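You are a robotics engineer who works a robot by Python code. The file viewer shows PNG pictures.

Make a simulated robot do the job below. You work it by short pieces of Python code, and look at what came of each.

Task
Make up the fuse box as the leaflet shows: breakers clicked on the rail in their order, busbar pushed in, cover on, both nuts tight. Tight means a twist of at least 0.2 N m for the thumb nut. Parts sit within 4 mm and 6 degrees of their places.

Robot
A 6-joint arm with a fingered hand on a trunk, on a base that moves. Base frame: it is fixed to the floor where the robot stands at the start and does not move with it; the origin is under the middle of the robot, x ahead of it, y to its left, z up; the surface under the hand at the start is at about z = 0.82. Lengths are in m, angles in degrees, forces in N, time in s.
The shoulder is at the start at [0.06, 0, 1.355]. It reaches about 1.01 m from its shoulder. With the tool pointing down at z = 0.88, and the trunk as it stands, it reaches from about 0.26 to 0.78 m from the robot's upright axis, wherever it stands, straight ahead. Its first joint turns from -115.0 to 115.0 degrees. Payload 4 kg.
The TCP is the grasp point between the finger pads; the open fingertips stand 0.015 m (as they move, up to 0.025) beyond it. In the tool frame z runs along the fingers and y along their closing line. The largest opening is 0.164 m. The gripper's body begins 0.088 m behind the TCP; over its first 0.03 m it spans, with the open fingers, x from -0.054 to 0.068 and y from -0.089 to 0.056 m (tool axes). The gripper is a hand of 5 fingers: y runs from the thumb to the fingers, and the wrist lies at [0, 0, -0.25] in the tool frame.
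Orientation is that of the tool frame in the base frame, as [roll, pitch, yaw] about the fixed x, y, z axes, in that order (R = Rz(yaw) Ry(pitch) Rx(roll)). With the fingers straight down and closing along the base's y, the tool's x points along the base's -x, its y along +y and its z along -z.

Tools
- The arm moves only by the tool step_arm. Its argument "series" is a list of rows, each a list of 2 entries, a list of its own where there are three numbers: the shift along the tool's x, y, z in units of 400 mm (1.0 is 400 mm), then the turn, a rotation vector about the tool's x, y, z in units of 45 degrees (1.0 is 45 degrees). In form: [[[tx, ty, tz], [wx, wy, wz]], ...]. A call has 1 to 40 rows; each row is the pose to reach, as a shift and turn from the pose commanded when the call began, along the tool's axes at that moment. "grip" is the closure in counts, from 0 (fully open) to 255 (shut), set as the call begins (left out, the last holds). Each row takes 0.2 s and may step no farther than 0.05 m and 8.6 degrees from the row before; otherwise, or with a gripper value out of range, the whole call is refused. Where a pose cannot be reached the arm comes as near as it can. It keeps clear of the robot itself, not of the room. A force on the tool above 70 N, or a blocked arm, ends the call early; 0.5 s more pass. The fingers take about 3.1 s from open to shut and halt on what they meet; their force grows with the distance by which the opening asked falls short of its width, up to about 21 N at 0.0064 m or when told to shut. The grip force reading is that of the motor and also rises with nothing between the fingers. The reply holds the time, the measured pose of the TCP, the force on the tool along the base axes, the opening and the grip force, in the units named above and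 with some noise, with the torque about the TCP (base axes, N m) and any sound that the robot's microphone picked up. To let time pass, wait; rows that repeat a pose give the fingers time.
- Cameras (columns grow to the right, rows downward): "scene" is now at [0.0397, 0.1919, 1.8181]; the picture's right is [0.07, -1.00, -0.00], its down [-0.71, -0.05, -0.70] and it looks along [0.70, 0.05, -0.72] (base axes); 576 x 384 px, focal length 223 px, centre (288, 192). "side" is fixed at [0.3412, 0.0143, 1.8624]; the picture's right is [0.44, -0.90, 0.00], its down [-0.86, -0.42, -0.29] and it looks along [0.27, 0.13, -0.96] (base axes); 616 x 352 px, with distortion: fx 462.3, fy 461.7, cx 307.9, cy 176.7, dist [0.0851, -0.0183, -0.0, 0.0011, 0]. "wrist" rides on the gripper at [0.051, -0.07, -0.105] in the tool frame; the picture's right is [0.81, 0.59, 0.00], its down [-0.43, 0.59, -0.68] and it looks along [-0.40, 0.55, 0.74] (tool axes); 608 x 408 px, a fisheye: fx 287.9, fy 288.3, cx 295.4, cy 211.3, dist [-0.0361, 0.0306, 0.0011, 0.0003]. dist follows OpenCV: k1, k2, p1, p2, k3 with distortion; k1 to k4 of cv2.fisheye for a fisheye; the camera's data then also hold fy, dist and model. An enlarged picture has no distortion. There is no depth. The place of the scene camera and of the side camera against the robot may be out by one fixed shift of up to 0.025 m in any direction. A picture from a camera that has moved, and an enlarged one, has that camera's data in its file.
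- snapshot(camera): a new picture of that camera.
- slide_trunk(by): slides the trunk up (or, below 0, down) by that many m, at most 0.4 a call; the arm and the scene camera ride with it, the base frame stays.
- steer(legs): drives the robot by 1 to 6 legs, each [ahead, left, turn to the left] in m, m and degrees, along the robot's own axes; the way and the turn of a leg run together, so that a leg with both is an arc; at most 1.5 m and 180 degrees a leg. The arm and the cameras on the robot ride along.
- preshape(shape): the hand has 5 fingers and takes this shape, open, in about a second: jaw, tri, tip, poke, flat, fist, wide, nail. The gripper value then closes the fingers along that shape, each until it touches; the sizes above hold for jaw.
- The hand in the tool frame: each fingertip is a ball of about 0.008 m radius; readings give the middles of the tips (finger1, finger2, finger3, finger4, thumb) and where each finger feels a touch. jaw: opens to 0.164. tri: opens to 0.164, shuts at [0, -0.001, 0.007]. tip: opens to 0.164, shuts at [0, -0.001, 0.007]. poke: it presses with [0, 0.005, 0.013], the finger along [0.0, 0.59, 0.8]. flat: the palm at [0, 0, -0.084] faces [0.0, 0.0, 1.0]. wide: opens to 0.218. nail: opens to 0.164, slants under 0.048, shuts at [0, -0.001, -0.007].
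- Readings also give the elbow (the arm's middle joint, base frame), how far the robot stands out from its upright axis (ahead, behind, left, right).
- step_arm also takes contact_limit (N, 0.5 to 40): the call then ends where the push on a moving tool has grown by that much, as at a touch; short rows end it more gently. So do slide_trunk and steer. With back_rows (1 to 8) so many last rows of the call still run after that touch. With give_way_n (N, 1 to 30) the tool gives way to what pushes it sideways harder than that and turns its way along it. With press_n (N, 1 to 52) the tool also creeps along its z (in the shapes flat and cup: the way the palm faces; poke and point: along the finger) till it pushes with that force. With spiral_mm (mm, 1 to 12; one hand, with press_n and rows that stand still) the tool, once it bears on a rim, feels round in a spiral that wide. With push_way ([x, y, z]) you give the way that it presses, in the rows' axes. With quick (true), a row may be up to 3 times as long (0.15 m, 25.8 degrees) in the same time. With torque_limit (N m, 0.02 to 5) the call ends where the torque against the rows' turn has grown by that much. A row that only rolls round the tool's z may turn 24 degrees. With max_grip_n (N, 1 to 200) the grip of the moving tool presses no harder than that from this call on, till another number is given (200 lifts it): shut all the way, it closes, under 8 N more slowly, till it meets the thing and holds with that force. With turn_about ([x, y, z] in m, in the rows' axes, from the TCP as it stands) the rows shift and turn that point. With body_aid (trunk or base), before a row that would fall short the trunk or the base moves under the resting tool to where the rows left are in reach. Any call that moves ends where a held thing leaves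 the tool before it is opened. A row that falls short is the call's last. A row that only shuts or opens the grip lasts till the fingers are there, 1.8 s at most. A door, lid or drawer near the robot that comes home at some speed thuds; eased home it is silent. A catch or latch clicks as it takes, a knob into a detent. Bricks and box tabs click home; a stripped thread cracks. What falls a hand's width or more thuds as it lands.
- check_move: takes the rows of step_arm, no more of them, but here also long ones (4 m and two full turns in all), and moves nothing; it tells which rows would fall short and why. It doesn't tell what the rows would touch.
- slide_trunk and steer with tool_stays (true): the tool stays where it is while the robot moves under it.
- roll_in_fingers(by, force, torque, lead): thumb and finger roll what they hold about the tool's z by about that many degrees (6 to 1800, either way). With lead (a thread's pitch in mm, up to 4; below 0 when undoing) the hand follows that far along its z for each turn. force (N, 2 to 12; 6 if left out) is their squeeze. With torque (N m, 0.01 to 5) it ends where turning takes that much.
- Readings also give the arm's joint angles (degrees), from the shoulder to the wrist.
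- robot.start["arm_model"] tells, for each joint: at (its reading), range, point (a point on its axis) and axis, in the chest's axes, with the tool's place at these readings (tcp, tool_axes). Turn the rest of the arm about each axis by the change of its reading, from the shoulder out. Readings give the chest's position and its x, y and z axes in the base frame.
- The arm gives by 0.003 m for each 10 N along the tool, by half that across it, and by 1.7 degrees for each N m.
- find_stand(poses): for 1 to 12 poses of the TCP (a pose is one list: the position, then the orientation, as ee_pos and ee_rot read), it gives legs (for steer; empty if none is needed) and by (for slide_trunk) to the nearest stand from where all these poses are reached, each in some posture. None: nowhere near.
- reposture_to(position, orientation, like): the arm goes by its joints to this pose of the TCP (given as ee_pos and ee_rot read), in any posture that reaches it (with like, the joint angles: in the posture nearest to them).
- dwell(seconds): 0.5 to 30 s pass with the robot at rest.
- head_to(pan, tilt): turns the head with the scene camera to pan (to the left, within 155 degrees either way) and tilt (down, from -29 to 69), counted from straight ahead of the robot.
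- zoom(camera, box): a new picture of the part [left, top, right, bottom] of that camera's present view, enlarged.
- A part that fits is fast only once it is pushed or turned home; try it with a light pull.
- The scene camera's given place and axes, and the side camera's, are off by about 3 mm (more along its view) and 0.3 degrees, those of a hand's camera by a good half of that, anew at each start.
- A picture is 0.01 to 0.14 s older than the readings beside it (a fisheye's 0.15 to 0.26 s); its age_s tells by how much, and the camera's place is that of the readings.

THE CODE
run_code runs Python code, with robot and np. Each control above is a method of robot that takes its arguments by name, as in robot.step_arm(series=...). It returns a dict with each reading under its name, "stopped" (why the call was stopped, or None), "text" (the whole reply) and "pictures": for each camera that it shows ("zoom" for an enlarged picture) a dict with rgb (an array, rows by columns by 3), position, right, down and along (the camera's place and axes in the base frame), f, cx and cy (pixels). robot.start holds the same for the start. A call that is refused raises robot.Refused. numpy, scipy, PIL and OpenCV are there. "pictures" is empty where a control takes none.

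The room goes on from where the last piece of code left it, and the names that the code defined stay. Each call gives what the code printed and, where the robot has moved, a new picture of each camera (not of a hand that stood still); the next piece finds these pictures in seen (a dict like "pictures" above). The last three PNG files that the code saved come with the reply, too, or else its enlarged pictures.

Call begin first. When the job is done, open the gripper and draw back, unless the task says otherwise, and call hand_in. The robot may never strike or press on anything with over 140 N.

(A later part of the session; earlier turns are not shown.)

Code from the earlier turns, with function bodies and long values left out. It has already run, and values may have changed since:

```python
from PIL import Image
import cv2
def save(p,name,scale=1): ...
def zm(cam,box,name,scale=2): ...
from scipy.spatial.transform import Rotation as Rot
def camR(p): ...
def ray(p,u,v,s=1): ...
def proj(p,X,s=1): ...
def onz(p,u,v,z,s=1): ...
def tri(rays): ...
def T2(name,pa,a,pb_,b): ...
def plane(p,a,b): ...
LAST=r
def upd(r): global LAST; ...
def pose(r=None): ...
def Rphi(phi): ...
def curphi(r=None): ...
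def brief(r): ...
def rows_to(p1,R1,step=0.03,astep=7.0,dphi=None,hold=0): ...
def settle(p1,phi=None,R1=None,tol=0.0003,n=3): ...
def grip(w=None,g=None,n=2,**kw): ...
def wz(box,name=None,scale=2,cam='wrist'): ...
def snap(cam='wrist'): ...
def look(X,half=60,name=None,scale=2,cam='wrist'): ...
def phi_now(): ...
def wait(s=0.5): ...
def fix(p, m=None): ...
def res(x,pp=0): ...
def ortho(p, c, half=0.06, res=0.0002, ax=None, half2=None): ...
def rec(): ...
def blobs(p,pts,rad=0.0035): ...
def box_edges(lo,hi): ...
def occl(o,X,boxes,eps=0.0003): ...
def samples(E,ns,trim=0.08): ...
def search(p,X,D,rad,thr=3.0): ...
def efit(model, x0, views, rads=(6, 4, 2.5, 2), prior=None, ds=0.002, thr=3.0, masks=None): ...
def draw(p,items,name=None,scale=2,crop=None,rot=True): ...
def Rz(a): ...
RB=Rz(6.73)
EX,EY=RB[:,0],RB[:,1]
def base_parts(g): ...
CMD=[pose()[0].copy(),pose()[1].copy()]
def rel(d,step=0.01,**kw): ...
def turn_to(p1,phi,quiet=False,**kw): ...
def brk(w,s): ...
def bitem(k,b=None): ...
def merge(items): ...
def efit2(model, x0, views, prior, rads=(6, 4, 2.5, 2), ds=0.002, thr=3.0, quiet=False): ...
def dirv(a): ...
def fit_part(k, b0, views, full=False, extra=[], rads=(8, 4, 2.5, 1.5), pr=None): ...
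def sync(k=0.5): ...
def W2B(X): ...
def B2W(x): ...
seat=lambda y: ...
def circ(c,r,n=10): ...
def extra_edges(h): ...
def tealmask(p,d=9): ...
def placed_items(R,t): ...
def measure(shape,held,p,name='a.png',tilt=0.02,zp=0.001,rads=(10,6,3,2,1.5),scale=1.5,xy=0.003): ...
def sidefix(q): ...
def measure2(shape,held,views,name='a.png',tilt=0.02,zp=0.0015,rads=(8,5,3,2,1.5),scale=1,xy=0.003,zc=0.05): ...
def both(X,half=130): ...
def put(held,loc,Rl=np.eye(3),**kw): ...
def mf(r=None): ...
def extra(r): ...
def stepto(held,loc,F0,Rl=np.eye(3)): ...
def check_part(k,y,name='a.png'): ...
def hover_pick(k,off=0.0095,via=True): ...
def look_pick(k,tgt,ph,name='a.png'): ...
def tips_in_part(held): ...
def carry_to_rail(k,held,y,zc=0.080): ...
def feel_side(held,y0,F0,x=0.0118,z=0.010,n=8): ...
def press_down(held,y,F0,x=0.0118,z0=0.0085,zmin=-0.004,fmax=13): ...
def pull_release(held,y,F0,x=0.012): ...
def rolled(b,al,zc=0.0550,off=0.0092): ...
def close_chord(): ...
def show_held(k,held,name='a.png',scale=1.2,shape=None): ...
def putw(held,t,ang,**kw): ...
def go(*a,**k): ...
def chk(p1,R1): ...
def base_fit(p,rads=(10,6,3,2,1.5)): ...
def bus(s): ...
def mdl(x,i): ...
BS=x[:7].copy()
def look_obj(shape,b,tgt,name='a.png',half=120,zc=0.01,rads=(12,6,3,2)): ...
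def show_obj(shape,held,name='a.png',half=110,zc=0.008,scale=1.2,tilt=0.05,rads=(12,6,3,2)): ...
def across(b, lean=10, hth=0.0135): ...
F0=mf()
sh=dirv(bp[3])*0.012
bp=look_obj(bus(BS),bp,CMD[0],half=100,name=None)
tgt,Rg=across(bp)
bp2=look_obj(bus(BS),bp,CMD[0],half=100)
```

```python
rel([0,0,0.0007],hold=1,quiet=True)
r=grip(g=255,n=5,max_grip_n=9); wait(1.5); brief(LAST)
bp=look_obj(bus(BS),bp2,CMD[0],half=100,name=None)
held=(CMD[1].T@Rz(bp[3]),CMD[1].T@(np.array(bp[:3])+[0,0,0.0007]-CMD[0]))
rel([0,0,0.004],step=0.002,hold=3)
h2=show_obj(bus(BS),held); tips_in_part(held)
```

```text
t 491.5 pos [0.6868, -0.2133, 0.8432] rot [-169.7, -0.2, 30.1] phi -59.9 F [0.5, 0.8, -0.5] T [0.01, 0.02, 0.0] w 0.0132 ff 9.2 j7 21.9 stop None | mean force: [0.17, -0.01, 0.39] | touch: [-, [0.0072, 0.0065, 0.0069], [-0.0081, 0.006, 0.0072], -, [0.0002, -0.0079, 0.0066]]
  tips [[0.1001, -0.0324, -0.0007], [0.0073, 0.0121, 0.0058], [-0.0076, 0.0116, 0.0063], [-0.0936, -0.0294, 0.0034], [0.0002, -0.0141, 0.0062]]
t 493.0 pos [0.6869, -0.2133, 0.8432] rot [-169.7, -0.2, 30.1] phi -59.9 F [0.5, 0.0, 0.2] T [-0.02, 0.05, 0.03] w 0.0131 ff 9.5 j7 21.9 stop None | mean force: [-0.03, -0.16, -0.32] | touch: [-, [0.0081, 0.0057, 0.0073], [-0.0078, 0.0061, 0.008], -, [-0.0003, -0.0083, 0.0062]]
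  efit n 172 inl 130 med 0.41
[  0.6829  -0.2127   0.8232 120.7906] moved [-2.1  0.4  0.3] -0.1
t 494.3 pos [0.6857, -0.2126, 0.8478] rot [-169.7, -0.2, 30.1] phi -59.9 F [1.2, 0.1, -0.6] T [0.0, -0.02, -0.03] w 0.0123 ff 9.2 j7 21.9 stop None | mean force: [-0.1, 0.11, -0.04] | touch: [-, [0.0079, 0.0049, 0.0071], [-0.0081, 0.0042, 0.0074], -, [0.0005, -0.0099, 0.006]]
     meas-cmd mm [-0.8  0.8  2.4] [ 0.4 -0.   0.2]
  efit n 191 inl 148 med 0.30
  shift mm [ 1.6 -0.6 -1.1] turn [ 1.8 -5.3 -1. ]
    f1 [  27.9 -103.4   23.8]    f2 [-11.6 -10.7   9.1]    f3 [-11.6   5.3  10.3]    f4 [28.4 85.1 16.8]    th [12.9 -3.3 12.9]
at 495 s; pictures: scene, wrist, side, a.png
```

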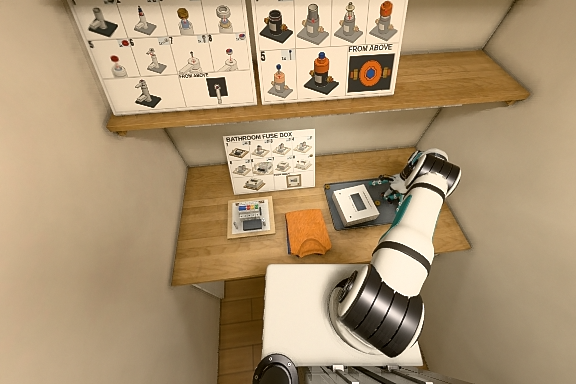

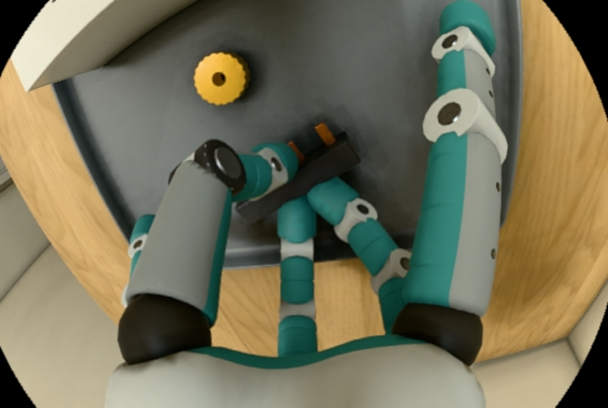

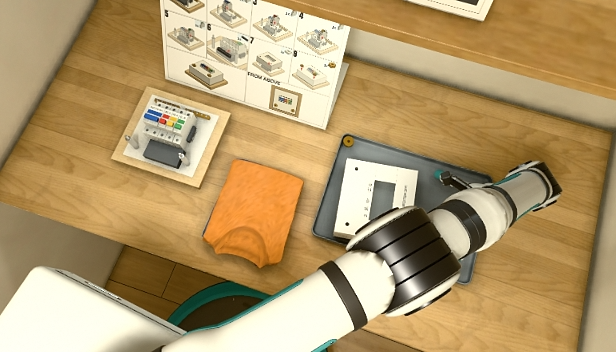

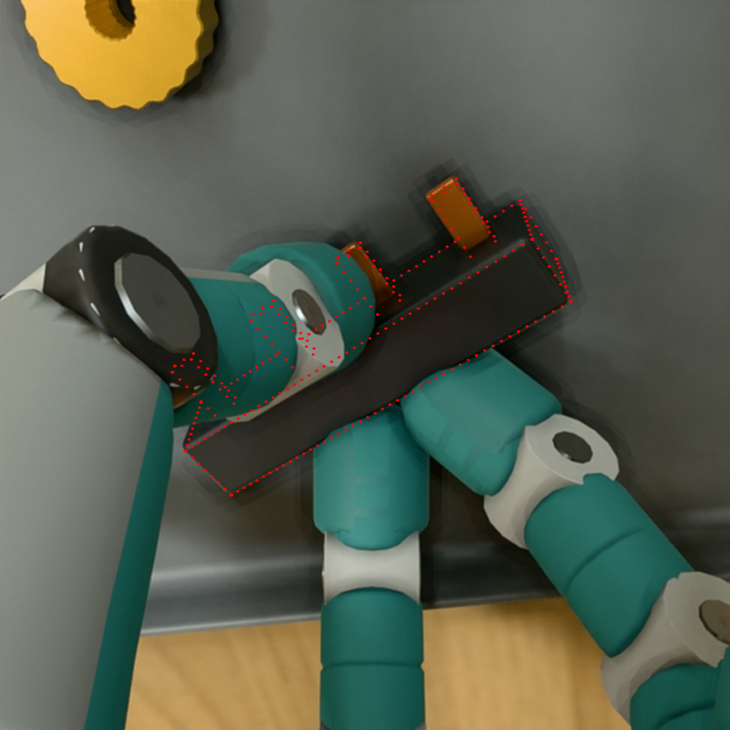

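```python
rel([0,0,0.010],step=0.003,quiet=True)
for i in range(3):
    r=wait(2); print(r['gripper_width'],r['finger_force'],mf().round(2),r.get('touch'))
held=show_obj(bus(BS),h2,tilt=0.08); tips_in_part(held); print(Rot.from_matrix(CMD[1]@held[0]).as_euler('xyz',degrees=True))
```

```text
0.0117 9.1 [ 0.09  0.   -0.21] [None, [0.008, 0.0054, 0.0067], [-0.0081, 0.0042, 0.0068], None, [-0.0004, -0.009, 0.0053]]
0.0117 8.9 [ 0.05 -0.11 -0.3 ] [None, [0.0079, 0.0052, 0.0071], [-0.0078, 0.0049, 0.0064], None, [0.0002, -0.0091, 0.0057]]
0.0117 9.4 [-0.07  0.12 -0.25] [None, [0.0087, 0.0056, 0.0069], [-0.008, 0.005, 0.0077], None, [0.0013, -0.0098, 0.0059]]
  efit n 201 inl 153 med 0.47
  shift mm [-0.9  0.9  1.2] turn [-0.7  3.2  0.5]
    f1 [  28.9 -103.    24.8]    f2 [-12.  -11.    9.8]    f3 [-12.2   5.   10.6]    f4 [27.3 85.2 14.2]    th [12.5 -3.4 12.5]
[  1.1236  -2.1064 120.2334]
at 502 s; pictures: scene, wrist, side, a.png
```

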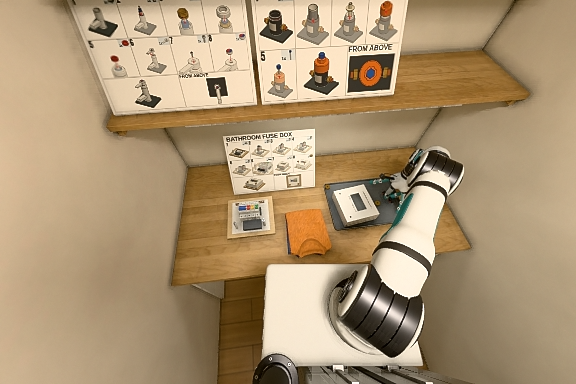

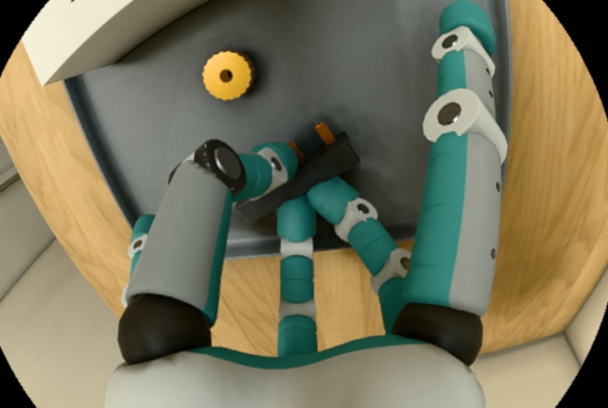

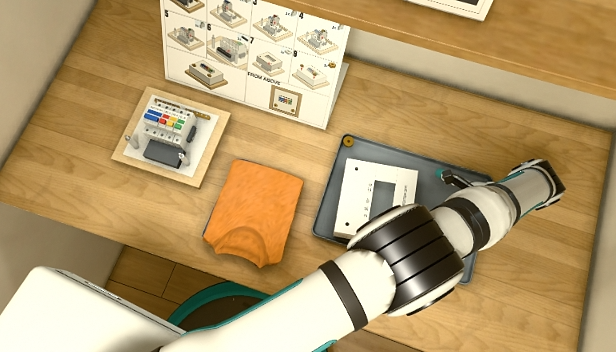

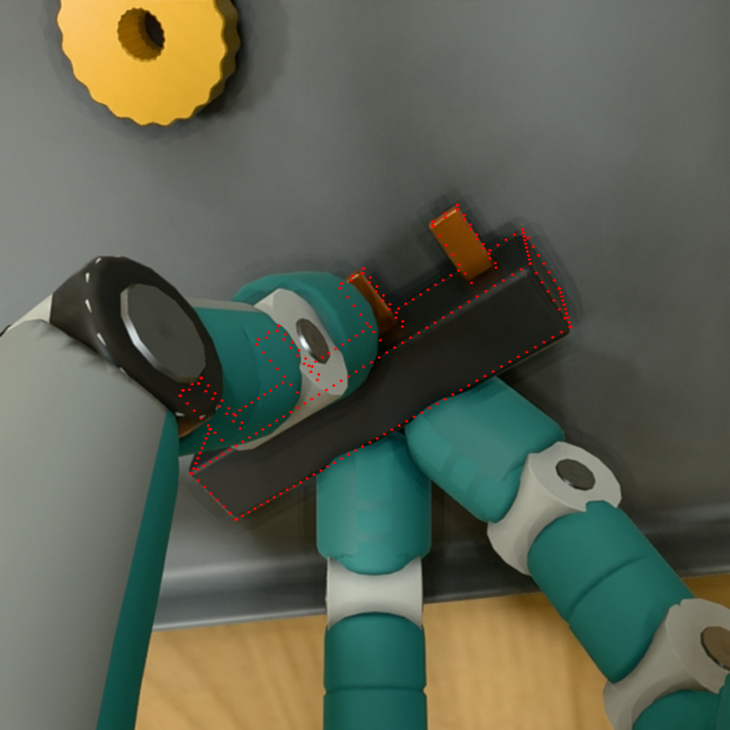

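```python
p=fix(snap()); pe,Re=CMD; Rh=Re@held[0]; th=pe+Re@held[1]
o=ortho(p,th+Rh@np.array([0.02,-0.010,0.05]),0.06,0.0003,ax=(Rh[:,2],-Rh[:,0]),half2=0.05)
def mark(o,x,z): return (int(o.shape[1]/2+(x-20)/0.3),int(200-(z-50)/0.3))
for xc,col in ((-63,(255,0,0)),):
    pr=[(-29.5,19.7),(-29.5,46.4),(-10.5,46.4),(-10.5,68.5),(-6,68.5),(-6,77),(6,77)]
    cv2.polylines(o,[np.array([mark(o,x-xc,z-19.7) for x,z in pr])],False,col,1)
Image.fromarray(o).resize((666,800)).save('b.png')
def carry_rot(p1,dphi,n=None,**kw):
    p0=CMD[0].copy(); R0=CMD[1].copy(); n=n or int(np.ceil(abs(dphi)/120)) or 1
    for i in range(1,n+1):
        r=go(p0+(np.array(p1)-p0)*i/n,R1=Rz(dphi*i/n)@R0,quiet=True,**kw)
        if r['stopped']: raise RuntimeError(r['stopped'])
go([0.66,-0.20,0.93],step=0.012,quiet=True)
carry_rot([0.55,0.10,0.96],110,step=0.02,astep=6)
carry_rot(B2W([-0.07,-0.012,0.13]),128,step=0.02,astep=6)
put(held,[-0.063,-0.009,0.085],Rz(-8),step=0.01); print(sync(0.8))
BUS=bus(BS)
def both2(X,half=130):
    wait(); return [fix(look(X,half)),sidefix(wz([112,110,222,173],cam='side'))]
loc,Rl,h2=measure2(BUS,held,both2(B2W([-0.06,-0.009,0.07]),140),zc=0.008,tilt=0.04,rads=(12,8,4,2,1.5))
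```

```text
t 515.5 pos [0.5129, 0.45, 0.9458] rot [-171.9, -0.9, -91.4] phi 178.7 F [-0.1, 1.2, -0.1] T [0.01, -0.02, 0.0] w 0.0126 ff 9.1 j7 -110.5 stop None | touch: [-, [0.0088, 0.0056, 0.0074], [-0.0088, 0.0053, 0.0072], -, [-0.0001, -0.0086, 0.0066]]
     meas-cmd mm [-3.2  0.7  2.8] [ 0.2 -0.2  0.2]
[-3.3  0.5  2.5]
  efit n 1787 inl 1600 med 0.26
  part in box frame mm [-67.21 -11.06  87.83] rot [-0.02 -0.05 -8.55] base shifts [[1.4, 0.5, -0.1], [-0.2, 0.0, -0.0]]
at 516 s; pictures: scene, wrist, side, b.png, a.png
```

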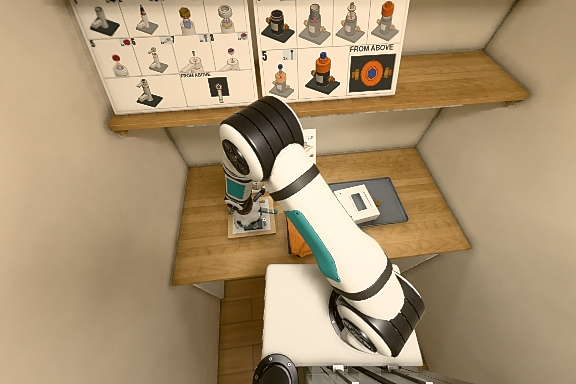

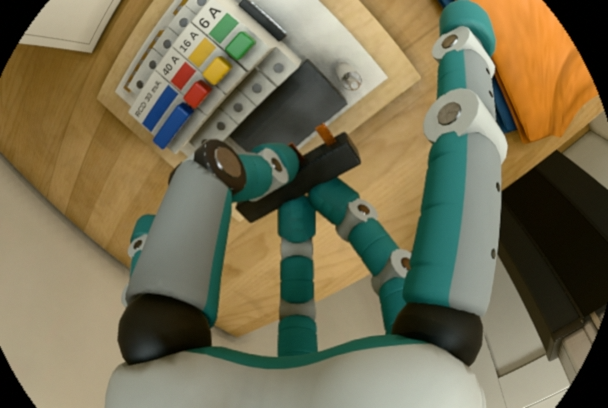

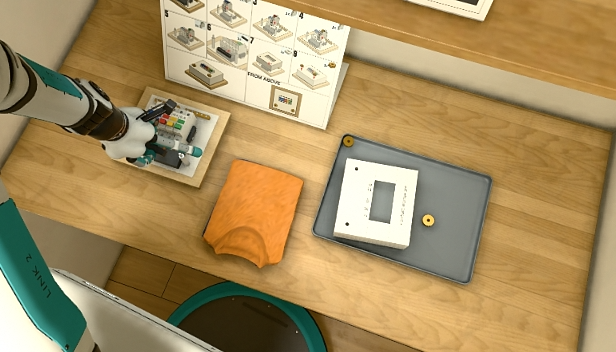

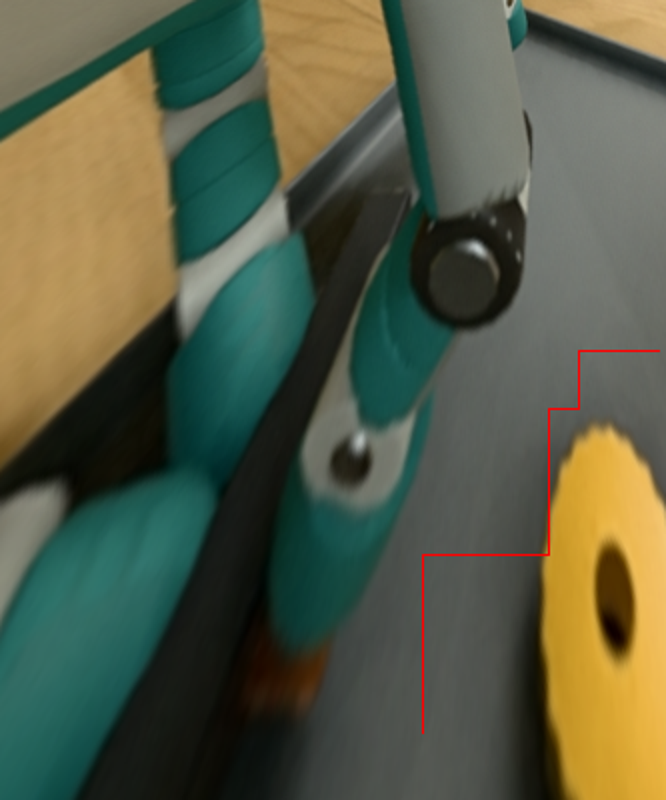

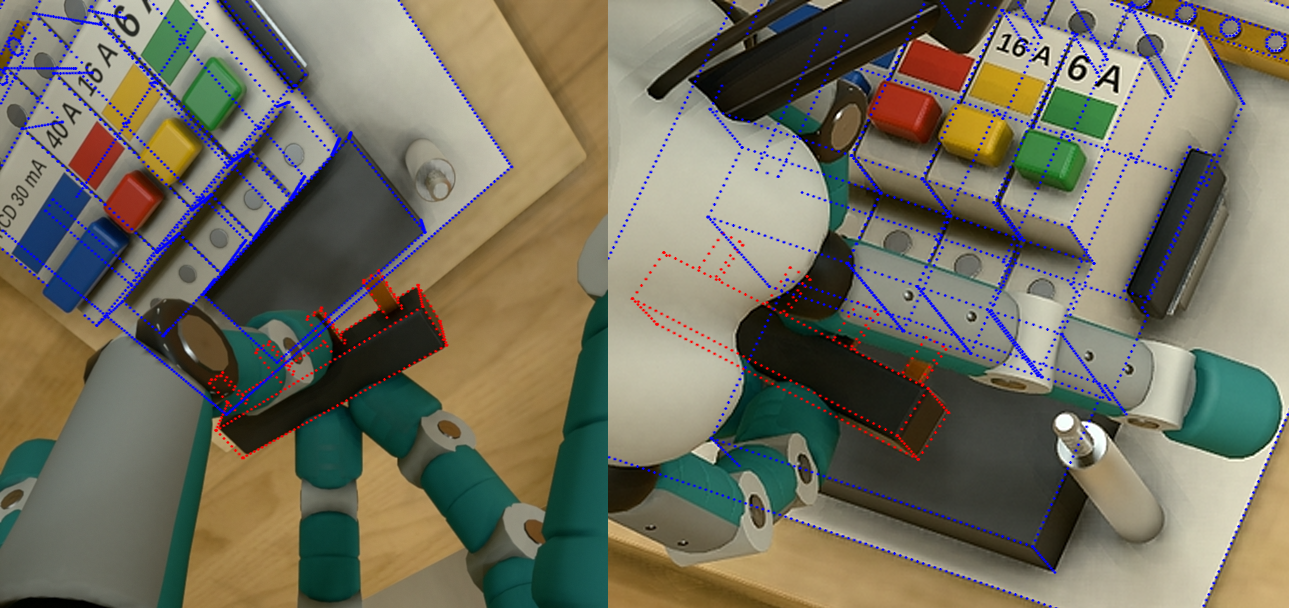

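```python
held=h2
put(held,[-0.062,-0.009,0.05],Rz(-8),step=0.005,contact_limit=2)
if not LAST['stopped']:
    loc,Rl,held=measure2(BUS,held,both2(B2W([-0.06,-0.009,0.04]),140),zc=0.008,tilt=0.03,name=None)
    put(held,[-0.062,-0.009,0.025],Rz(-8),step=0.004,contact_limit=2)
loc,Rl,h2=measure2(BUS,held,both2(B2W([-0.06,-0.009,0.03]),140),zc=0.008,tilt=0.03)
sc=look(B2W([-0.04,0.0215,0.04]),48,'b.png',1.5,cam='scene')
```

```text
t 518.0 pos [0.5179, 0.4516, 0.9087] rot [-172.0, -1.0, -91.1] phi 179.0 F [0.1, 0.7, -0.1] T [-0.02, -0.03, 0.0] w 0.0126 ff 9.1 j7 -107.5 stop None | touch: [-, [0.0078, 0.0049, 0.0067], [-0.0094, 0.0039, 0.0077], -, [0.0, -0.0085, 0.0061]]
     meas-cmd mm [-0.5 -0.8  1.5] [ 0.1 -0.2 -0.1]
  efit n 1412 inl 1261 med 0.33
  part in box frame mm [-61.58  -9.63  50.22] rot [-0.05 -0.12 -8.07] base shifts [[0.1, 1.1, -0.4], [-0.2, 0.1, -0.0]]
t 520.3 pos [0.5175, 0.4533, 0.8826] rot [-172.0, -0.9, -91.1] phi 179.0 F [0.7, 0.0, -0.3] T [0.0, -0.03, 0.0] w 0.0126 ff 9.2 j7 -103.7 stop None | touch: [-, [0.0083, 0.0044, 0.0067], [-0.0082, 0.0049, 0.0076], -, [-0.0001, -0.0083, 0.0053]]
     meas-cmd mm [-0.4  0.4  0.6] [ 0.2 -0.3 -0.1]
  efit n 1333 inl 1189 med 0.29
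  part in box frame mm [-61.93  -7.72  24.92] rot [ 0.2   0.82 -8.26] base shifts [[-1.2, 0.8, 0.7], [-0.2, 0.0, -0.0]]
at 521 s; pictures: scene, wrist, side, a.png, b.png
```

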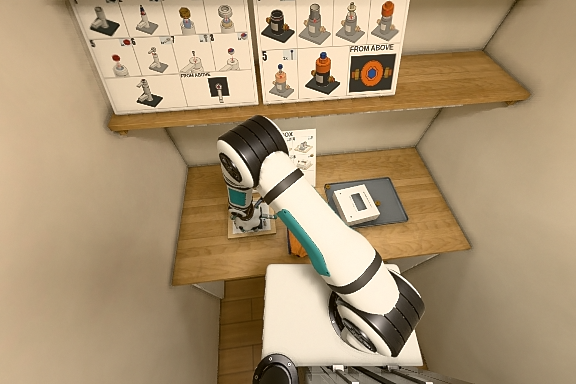

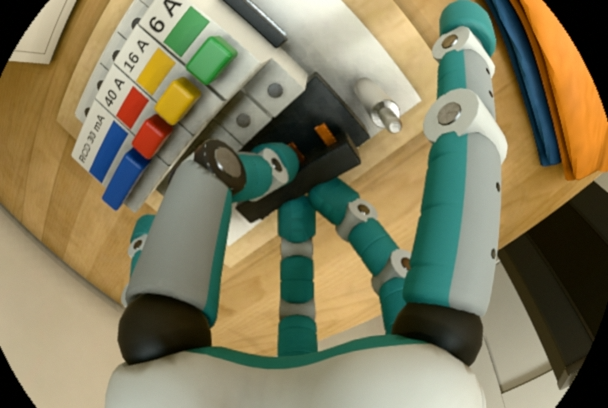

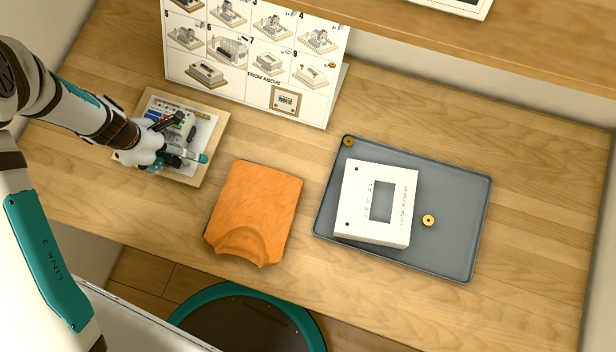

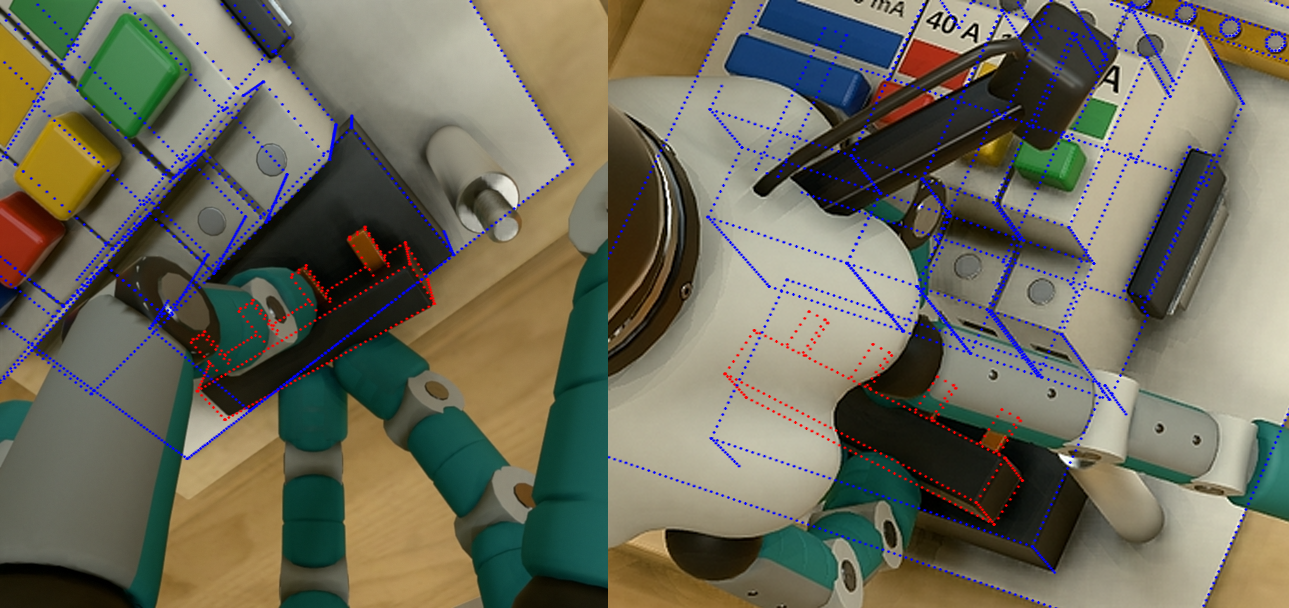

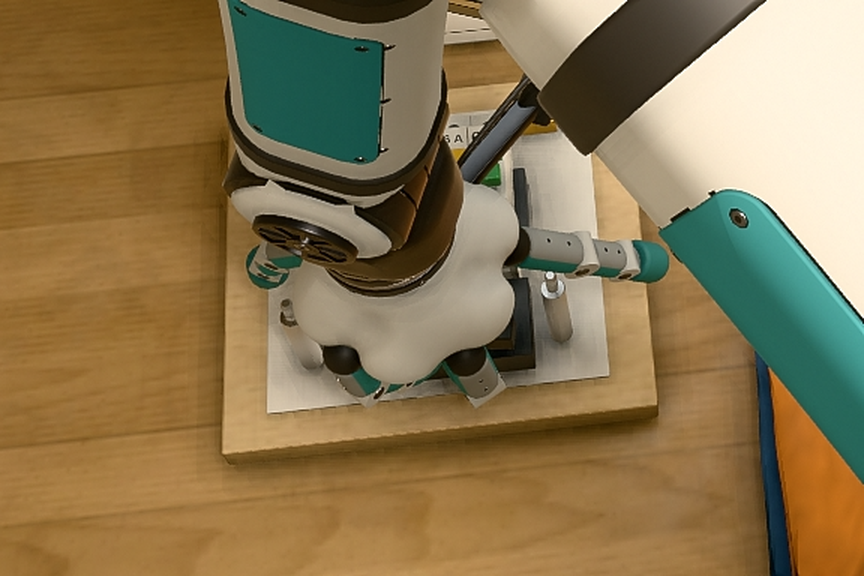

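```python
held=(held[0],(held[1]+h2[1])/2)
wait(1); F0=mf()
for z in np.arange(0.023,0.0165,-0.001):
    F=stepto(held,[-0.061,-0.009,z],F0,Rz(-8))
    if F[2]>0.9: break
zs=z+0.001; ang=-8
for a in (-6,-4,-2,0):
    F=stepto(held,[-0.0605,-0.009,zs],F0,Rz(a)); tc=LAST.get('touch'); print('     ',a,tc[0],tc[3])
    if np.linalg.norm(F[:2])>0.9 or tc[3] is not None or tc[0] is not None: break
    ang=a
print(ang)
```

```text
[-61.  -9.  23.] F [ 0.3 -0.4 -0.2] T [ 0.02  0.02 -0.01] z 0.8814 w 0.0123 
   [-61.  -9.  22.] F [ 0.3 -0.3  0.2] T [-0.01 -0.01  0.  ] z 0.8790 w 0.0126 
   [-61.  -9.  21.] F [ 0.1 -0.5 -0.5] T [-0.01 -0.01  0.  ] z 0.8803 w 0.0126 
   [-61.  -9.  20.] F [ 0.2 -0.3 -0.1] T [-0.   -0.01 -0.03] z 0.8803 w 0.0126 
   [-61.  -9.  19.] F [-0.3 -0.5  1.3] T [-0.02 -0.01  0.01] z 0.8784 w 0.0127 
   [-60.5  -9.   20. ] F [ 0.1 -0.3 -0.1] T [-0.03  0.    0.02] z 0.8785 w 0.0127 
      -6 None None
   [-60.5  -9.   20. ] F [0.1 0.1 0.3] T [-0.03  0.02  0.03] z 0.8784 w 0.0127 
      -4 None None
   [-60.5  -9.   20. ] F [ 0.2 -0.  -0.2] T [-0.01  0.01  0.02] z 0.8783 w 0.0127 
      -2 None None
   [-60.5  -9.   20. ] F [ 0.2 -0.3  0.5] T [ 0.04  0.02 -0.02] z 0.8782 w 0.0129 
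      0 None None
0
at 532 s; pictures: scene, wrist, side
```

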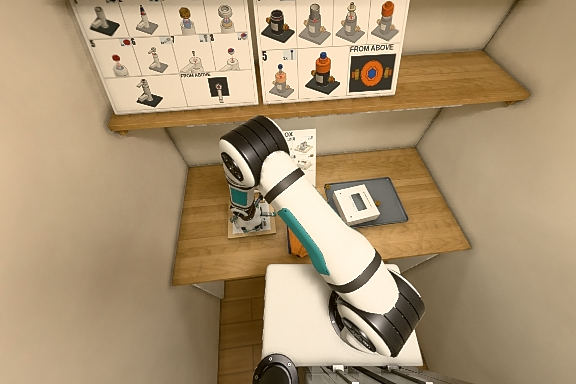

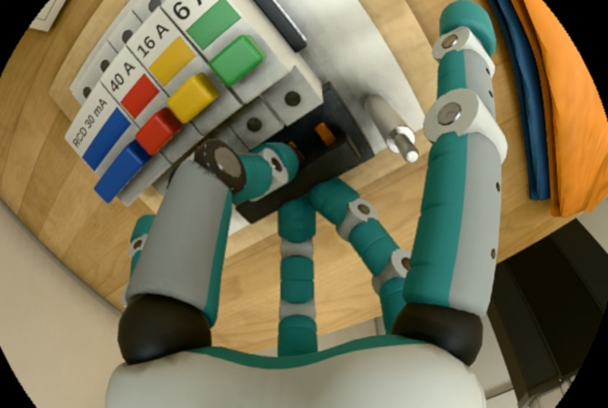

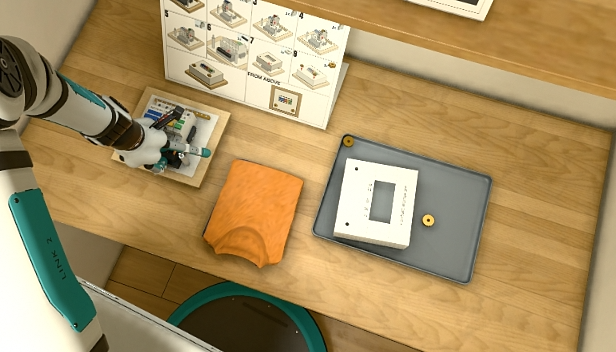

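```python
loc,Rl,h2=measure2(BUS,held,both2(B2W([-0.06,-0.009,0.03]),140),zc=0.008,tilt=0.02,zp=0.0005,name=None)
dy=-0.009-loc[1]; da=-Rot.from_matrix(Rl).as_rotvec(degrees=True)[2]; print(dy,da)
stepto(held,[-0.061,-0.009+0.7*dy,0.0195],F0,Rz(0.6*da))
r=grip(0.0215,n=4,max_grip_n=200)
rel([0,0,0.02],step=0.003,contact_limit=3)
if not LAST['stopped']: rel([0,0,0.06],step=0.008,contact_limit=3)
def loc_bus(guess,ang=0,name='a.png',half=110):
    pe,Re=CMD; h=(Re.T@RB@Rz(ang),Re.T@(B2W(guess)-pe))
    loc,Rl,_=measure2(BUS,h,both2(B2W(guess),half),zc=0.008,tilt=0.005,zp=0.0003,name=name,rads=(12,8,4,2,1.5)); return loc,Rl
loc,Rl=loc_bus([-0.061,-0.009,0.0200])
```

```text
efit n 1133 inl 1025 med 0.28
  part in box frame mm [-59.45  -8.86  19.99] rot [0.76 0.37 0.58] base shifts [[-0.8, 0.2, 1.4], [-0.2, 0.0, -0.0]]
-0.0001430008502075076 -0.5823933628433088
   [-61.   -9.1  19.5] F [ 0.2 -0.2  0.5] T [ 0.01 -0.    0.03] z 0.8781 w 0.0129 
t 535.4 pos [0.5201, 0.4515, 0.8781] rot [-172.1, -1.1, -82.8] phi -172.6 F [0.5, -0.3, -0.5] T [0.02, 0.0, 0.01] w 0.0211 ff 0.0 j7 -112.9 stop None | mean force: [-0.17, -0.18, -0.06]
  tips [[0.1089, -0.0363, -0.008], [0.0098, 0.0137, 0.0059], [-0.0107, 0.0152, 0.0061], [-0.1129, -0.0368, -0.0108], [-0.0001, -0.0187, 0.0069]]
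t 537.2 pos [0.5187, 0.4501, 0.8984] rot [-172.1, -1.1, -82.8] phi -172.6 F [-0.7, -0.4, -0.2] T [-0.02, 0.0, 0.0] w 0.0211 ff 0.0 j7 -116.0 stop None | 
     meas-cmd mm [-0.2 -2.   1.9] [ 0.  -0.2  0.5]
t 540.0 pos [0.5185, 0.4514, 0.9588] rot [-172.1, -1.0, -82.9] phi -172.8 F [-0.5, -0.5, 0.0] T [-0.05, 0.01, 0.03] w 0.0211 ff 0.1 j7 -123.9 stop None | 
     meas-cmd mm [-0.4 -0.7  2.3] [ 0.1 -0.2  0.4]
  efit n 1727 inl 1538 med 0.26
  part in box frame mm [-60.18  -8.98  19.83] rot [ 0.13 -0.11  0.43] base shifts [[-1.2, 0.5, -0.1], [-0.2, -0.0, -0.0]]
at 541 s; pictures: scene, wrist, side, a.png
```

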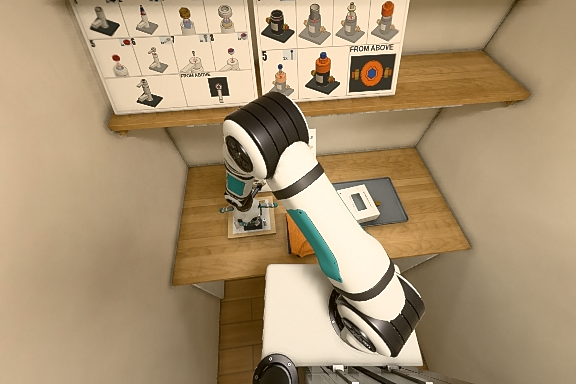

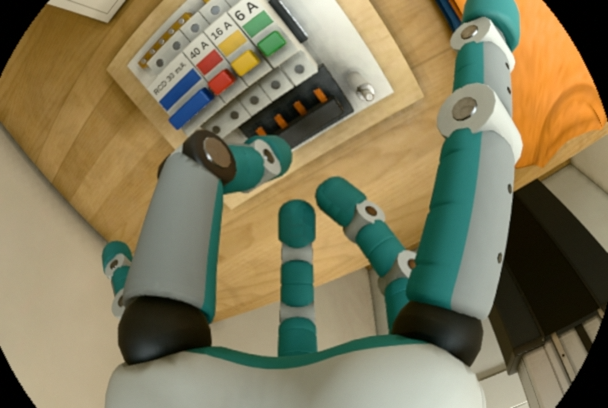

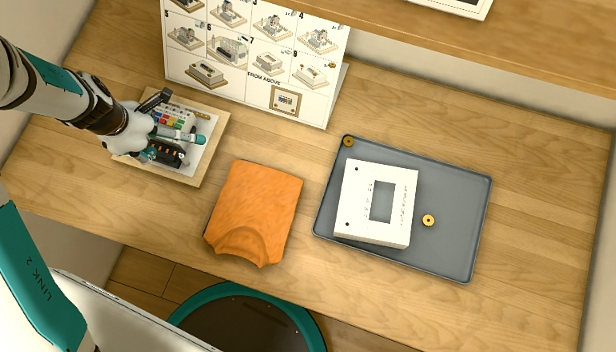

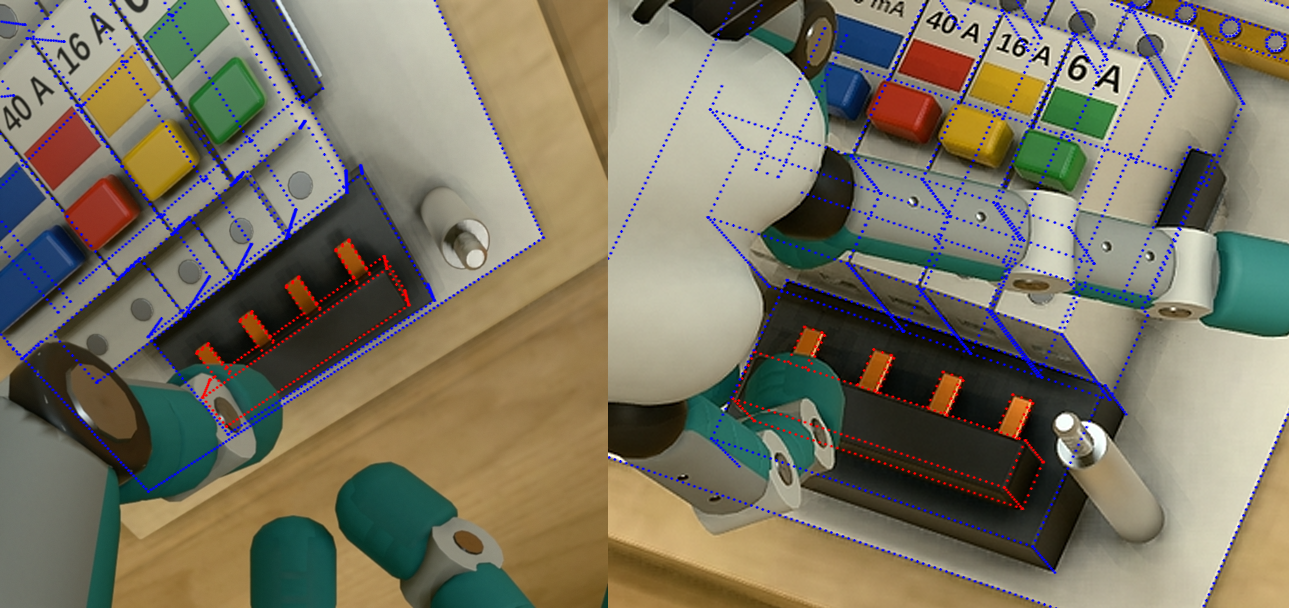

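```python
rel([0,0,0.03],quiet=True)
go(B2W([-0.12,-0.009,0.15]),R1=Rphi(186.7),quiet=True,grip=int(round(255*(1-0.036/0.164))))
turn_to(B2W([-0.12,-0.009,0.13]),6.73,quiet=True)
Rp=Rot.from_rotvec(-EY*np.radians(20)).as_matrix()@Rphi(6.73)
ft=np.array(LAST['fingertips']); M=(ft[1]+ft[2])/2; M[0]=0; print(ft,M)
def pushto(x,y=-0.009,z=0.0295,**kw): return go(B2W([x,y,z])-Rp@M,R1=Rp,**kw)
pushto(-0.082,z=0.07,step=0.015,quiet=True); wait(); print(sync(0.7))
pushto(-0.082,z=0.0305,step=0.005,contact_limit=3); wait(1); F0=mf()
print([ (W2B(CMD[0]+CMD[1]@t)*1000).round(0) for t in np.array(LAST['fingertips'])])
loc,Rl=loc_bus([-0.060,-0.009,0.0200])
```

```text
[[ 0.1089 -0.0363 -0.008 ]
 [ 0.0155  0.021   0.0058]
 [-0.0154  0.0213  0.0069]
 [-0.1129 -0.0368 -0.0108]
 [ 0.0004 -0.0259  0.0067]] [0.     0.0212 0.0063]
[ 0.6 -1.6  1.7]
t 553.2 pos [0.4785, 0.4486, 0.8693] rot [159.9, -0.3, 97.0] phi 6.9 F [-0.5, 1.0, -0.6] T [-0.01, 0.01, 0.03] w 0.0359 ff 0.1 j7 172.3 stop None | 
     meas-cmd mm [ 0.5  1.3 -0.2] [ 0.3 -0.1  0.3]
[array([-141.,  100.,   24.]), array([-82.,   6.,  31.]), array([-82., -24.,  30.]), array([-142., -122.,   27.]), array([-126.,   -9.,   14.])]
  efit n 1746 inl 1540 med 0.26
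  part in box frame mm [-60.47  -8.82  19.78] rot [0.04 0.04 0.06] base shifts [[0.1, 0.4, 2.3], [-0.1, 0.0, -0.0]]
at 555 s; pictures: scene, wrist, side, a.png
```

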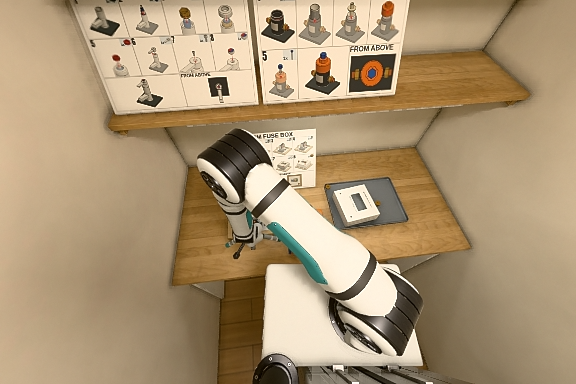

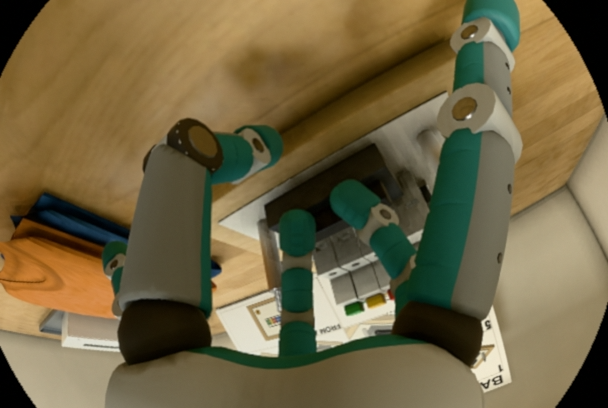

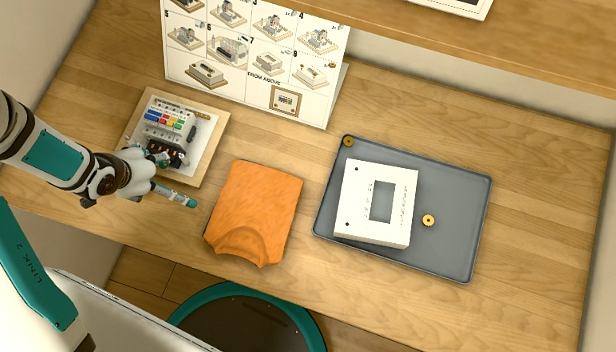

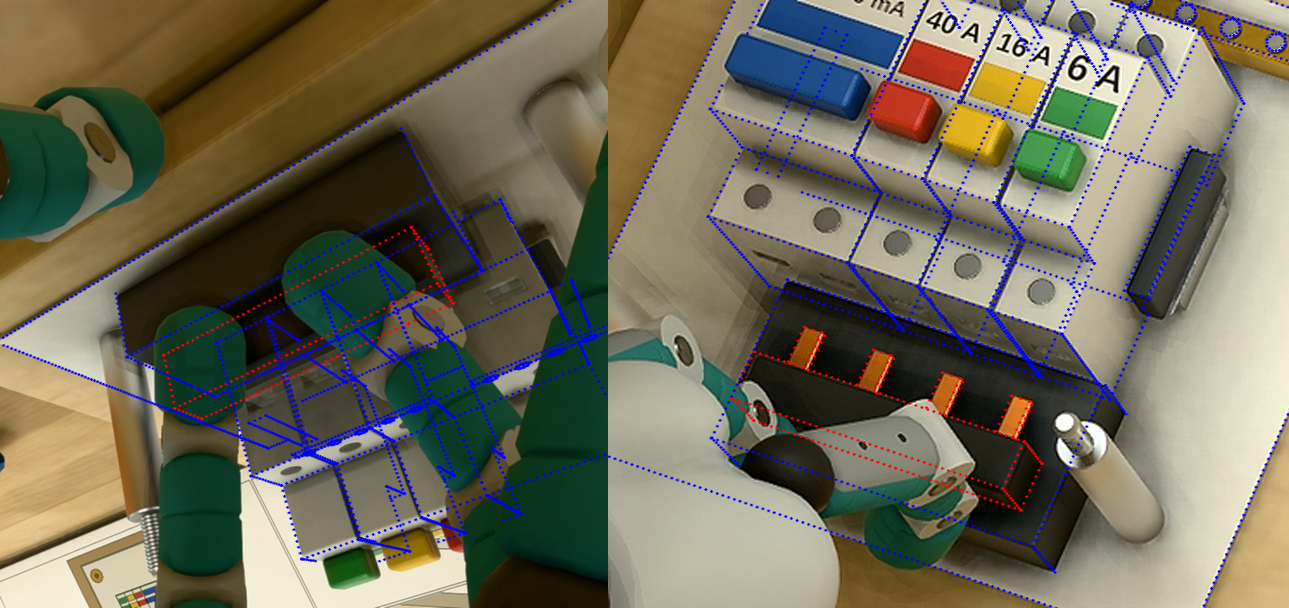

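```python
print(LAST['joint angles'])
d=CMD[1].T@(EX*0.036)
print(robot.check_move(series=[[list(d*i/12/0.4),[0,0,0]] for i in range(1,13)])['text'])
print(sync(0.0))
```

```text
[-51.4, 58.5, 0.0, 117.6, -128.4, 17.5, 172.3]
every row is in reach
fingertips at the last pose, as now bent (base frame): [[0.464, 0.555, 0.865], [0.533, 0.47, 0.872], [0.537, 0.439, 0.872], [0.49, 0.335, 0.867], [0.492, 0.449, 0.854]]
[-0.1  0.2  0.8]
at 555 s; pictures: scene, wrist, side
```

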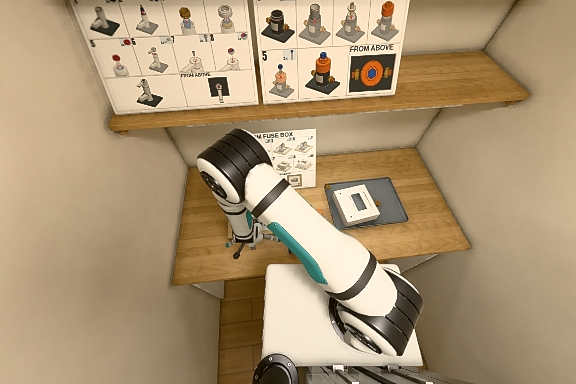

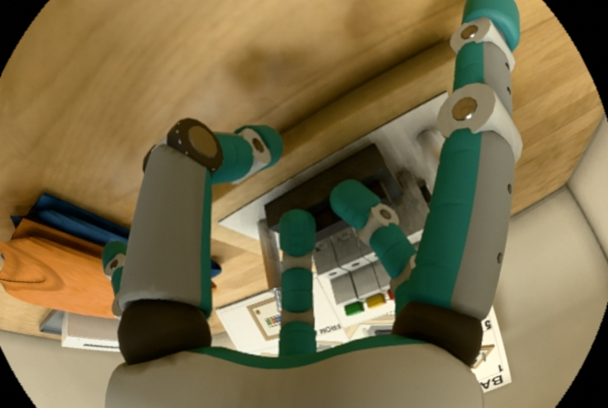

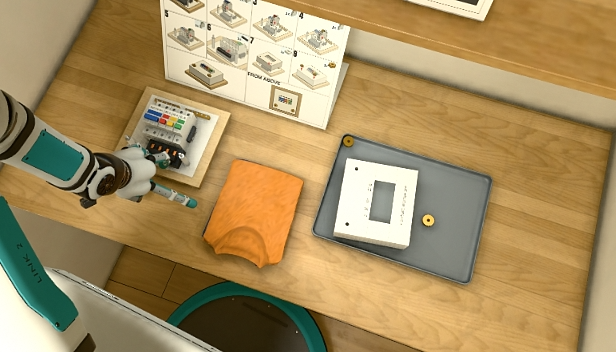

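```python
def pstep(x,y=-0.009,z=0.0302):
    r=pushto(x,y,z,hold=3,quiet=True); F=RB.T@(mf()-F0); tc=r.get('touch')
    print('  %.1f'%(x*1000),'F',F.round(1),[None if t is None else (W2B(CMD[0]+CMD[1]@np.array(t))*1000).round(1).tolist() for t in tc] if tc else '',extra(r)); return F
for x in np.arange(-0.078,-0.0635,0.002):
    F=pstep(x)
    if F[0]<-3: break
loc,Rl=loc_bus([x+0.0145,-0.009,0.0200])
```

```text
-78.0 F [ 0.5 -0.1 -0.3]  
  -76.0 F [ 0.3  0.4 -0.1]  
  -74.0 F [0.3 0.2 0.1]  
  -72.0 F [ 0.2  0.4 -0.1]  
  -70.0 F [ 0.2  0.2 -0. ]  
  -68.0 F [ 0.6  0.4 -0.4]  
  -66.0 F [ 0.   0.1 -0.1]  
  -64.0 F [ 0.1 -0.1  0.2]  
  efit n 1693 inl 1461 med 0.29
  part in box frame mm [-48.49  -8.69  19.63] rot [0.04 0.   0.33] base shifts [[-1.1, 1.0, 2.2], [-0.1, 0.0, -0.0]]
at 562 s; pictures: scene, wrist, side, a.png
```

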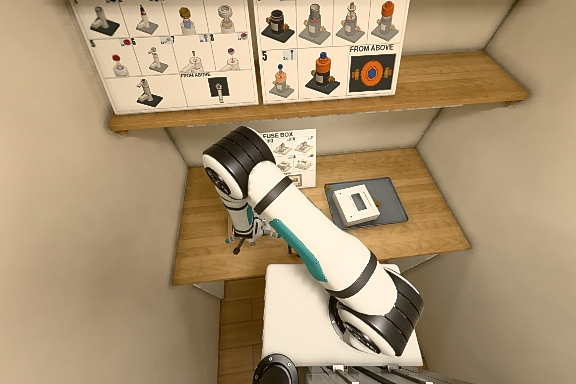

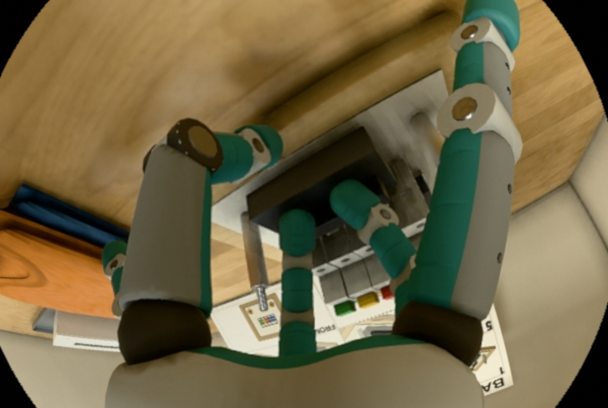

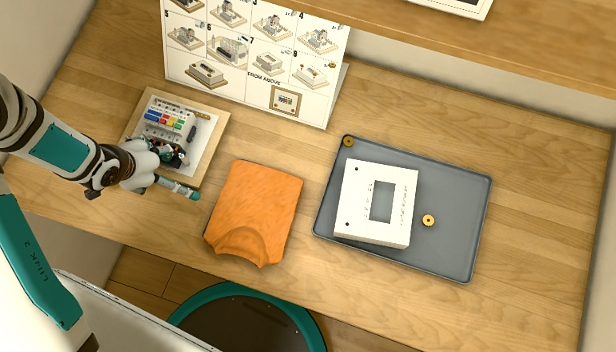

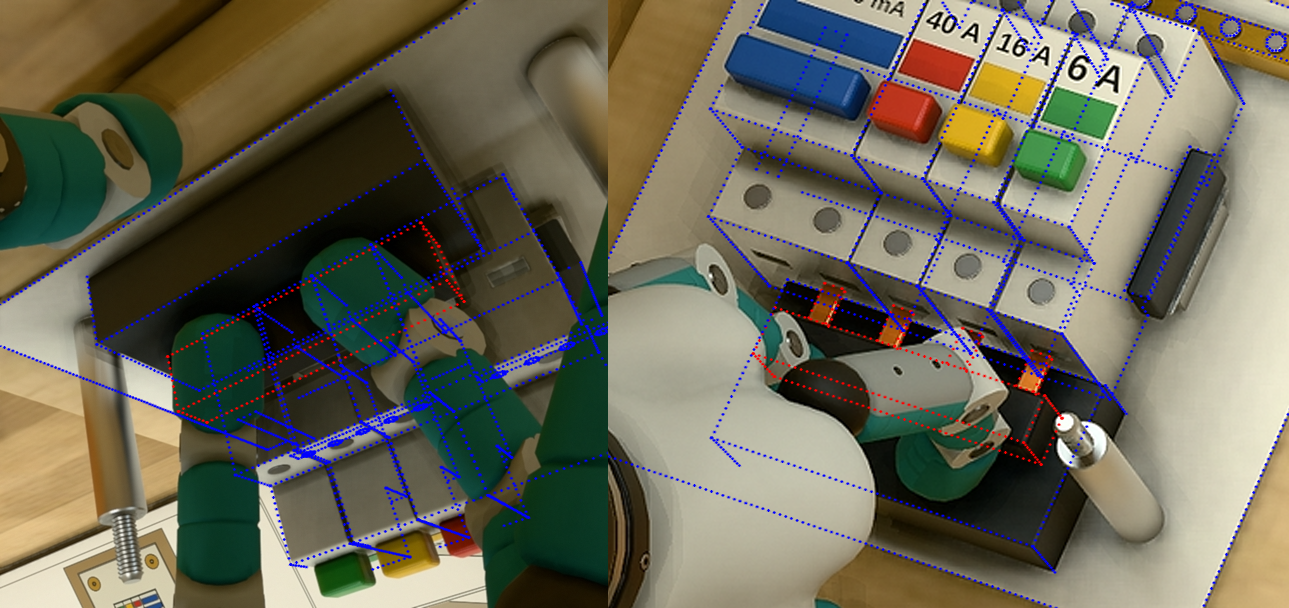

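```python
for x in np.arange(-0.063,-0.044,0.001):
    F=pstep(x)
    if F[0]<-7 or 'heard' in LAST['text']: break
loc,Rl=loc_bus([min(x+0.0155,-0.036),-0.009,0.0200])
```

```text
-63.0 F [ 0.4 -0.1  0. ]  
  -62.0 F [ 0.1 -0.3 -0. ]  
  -61.0 F [ 0.2 -0.1 -0.1]  
  -60.0 F [ 0.  -0.   0.1]  
  -59.0 F [-0.  -0.1  0.1]  
  -58.0 F [-0.1  0.5 -0.3]  
  -57.0 F [-0.  -0.1  0.1]  
  -56.0 F [ 0.3 -0.1 -0.2]  
  -55.0 F [ 0.5 -0.1 -0.1]  
  -54.0 F [0.3 0.1 0.1]  
  -53.0 F [0.3 0.1 0.1]  
  -52.0 F [0.2 0.1 0.2]  
  -51.0 F [-0.4 -0.   0.4] [None, None, [-42.6, -26.7, 31.9], None, None] 
  -50.0 F [-1.8  0.4  0.6] [None, [-40.8, 9.5, 31.1], [-42.4, -26.9, 32.6], None, None] 
  -49.0 F [-3.5  0.6  1. ] [None, [-40.3, 7.8, 31.6], [-39.9, -27.1, 31.9], None, None] 
  -48.0 F [-4.6  0.1  2.5] [None, [-39.4, 9.8, 30.9], [-40.7, -26.6, 31.2], None, None] 
  -47.0 F [-6.6  0.5  2.2] [None, [-38.5, 7.1, 30.6], [-39.3, -25.9, 31.0], None, None] 
  -46.0 F [-8.8  0.8  2.7] [None, [-37.9, 7.7, 30.9], [-37.8, -26.4, 30.6], None, None] 
  efit n 1412 inl 1205 med 0.29
  part in box frame mm [-36.48  -8.12  19.91] rot [-0.06 -0.01 -0.01] base shifts [[0.1, -0.2, 0.8], [-0.0, 0.0, -0.0]]
at 580 s; pictures: scene, wrist, side, a.png
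```

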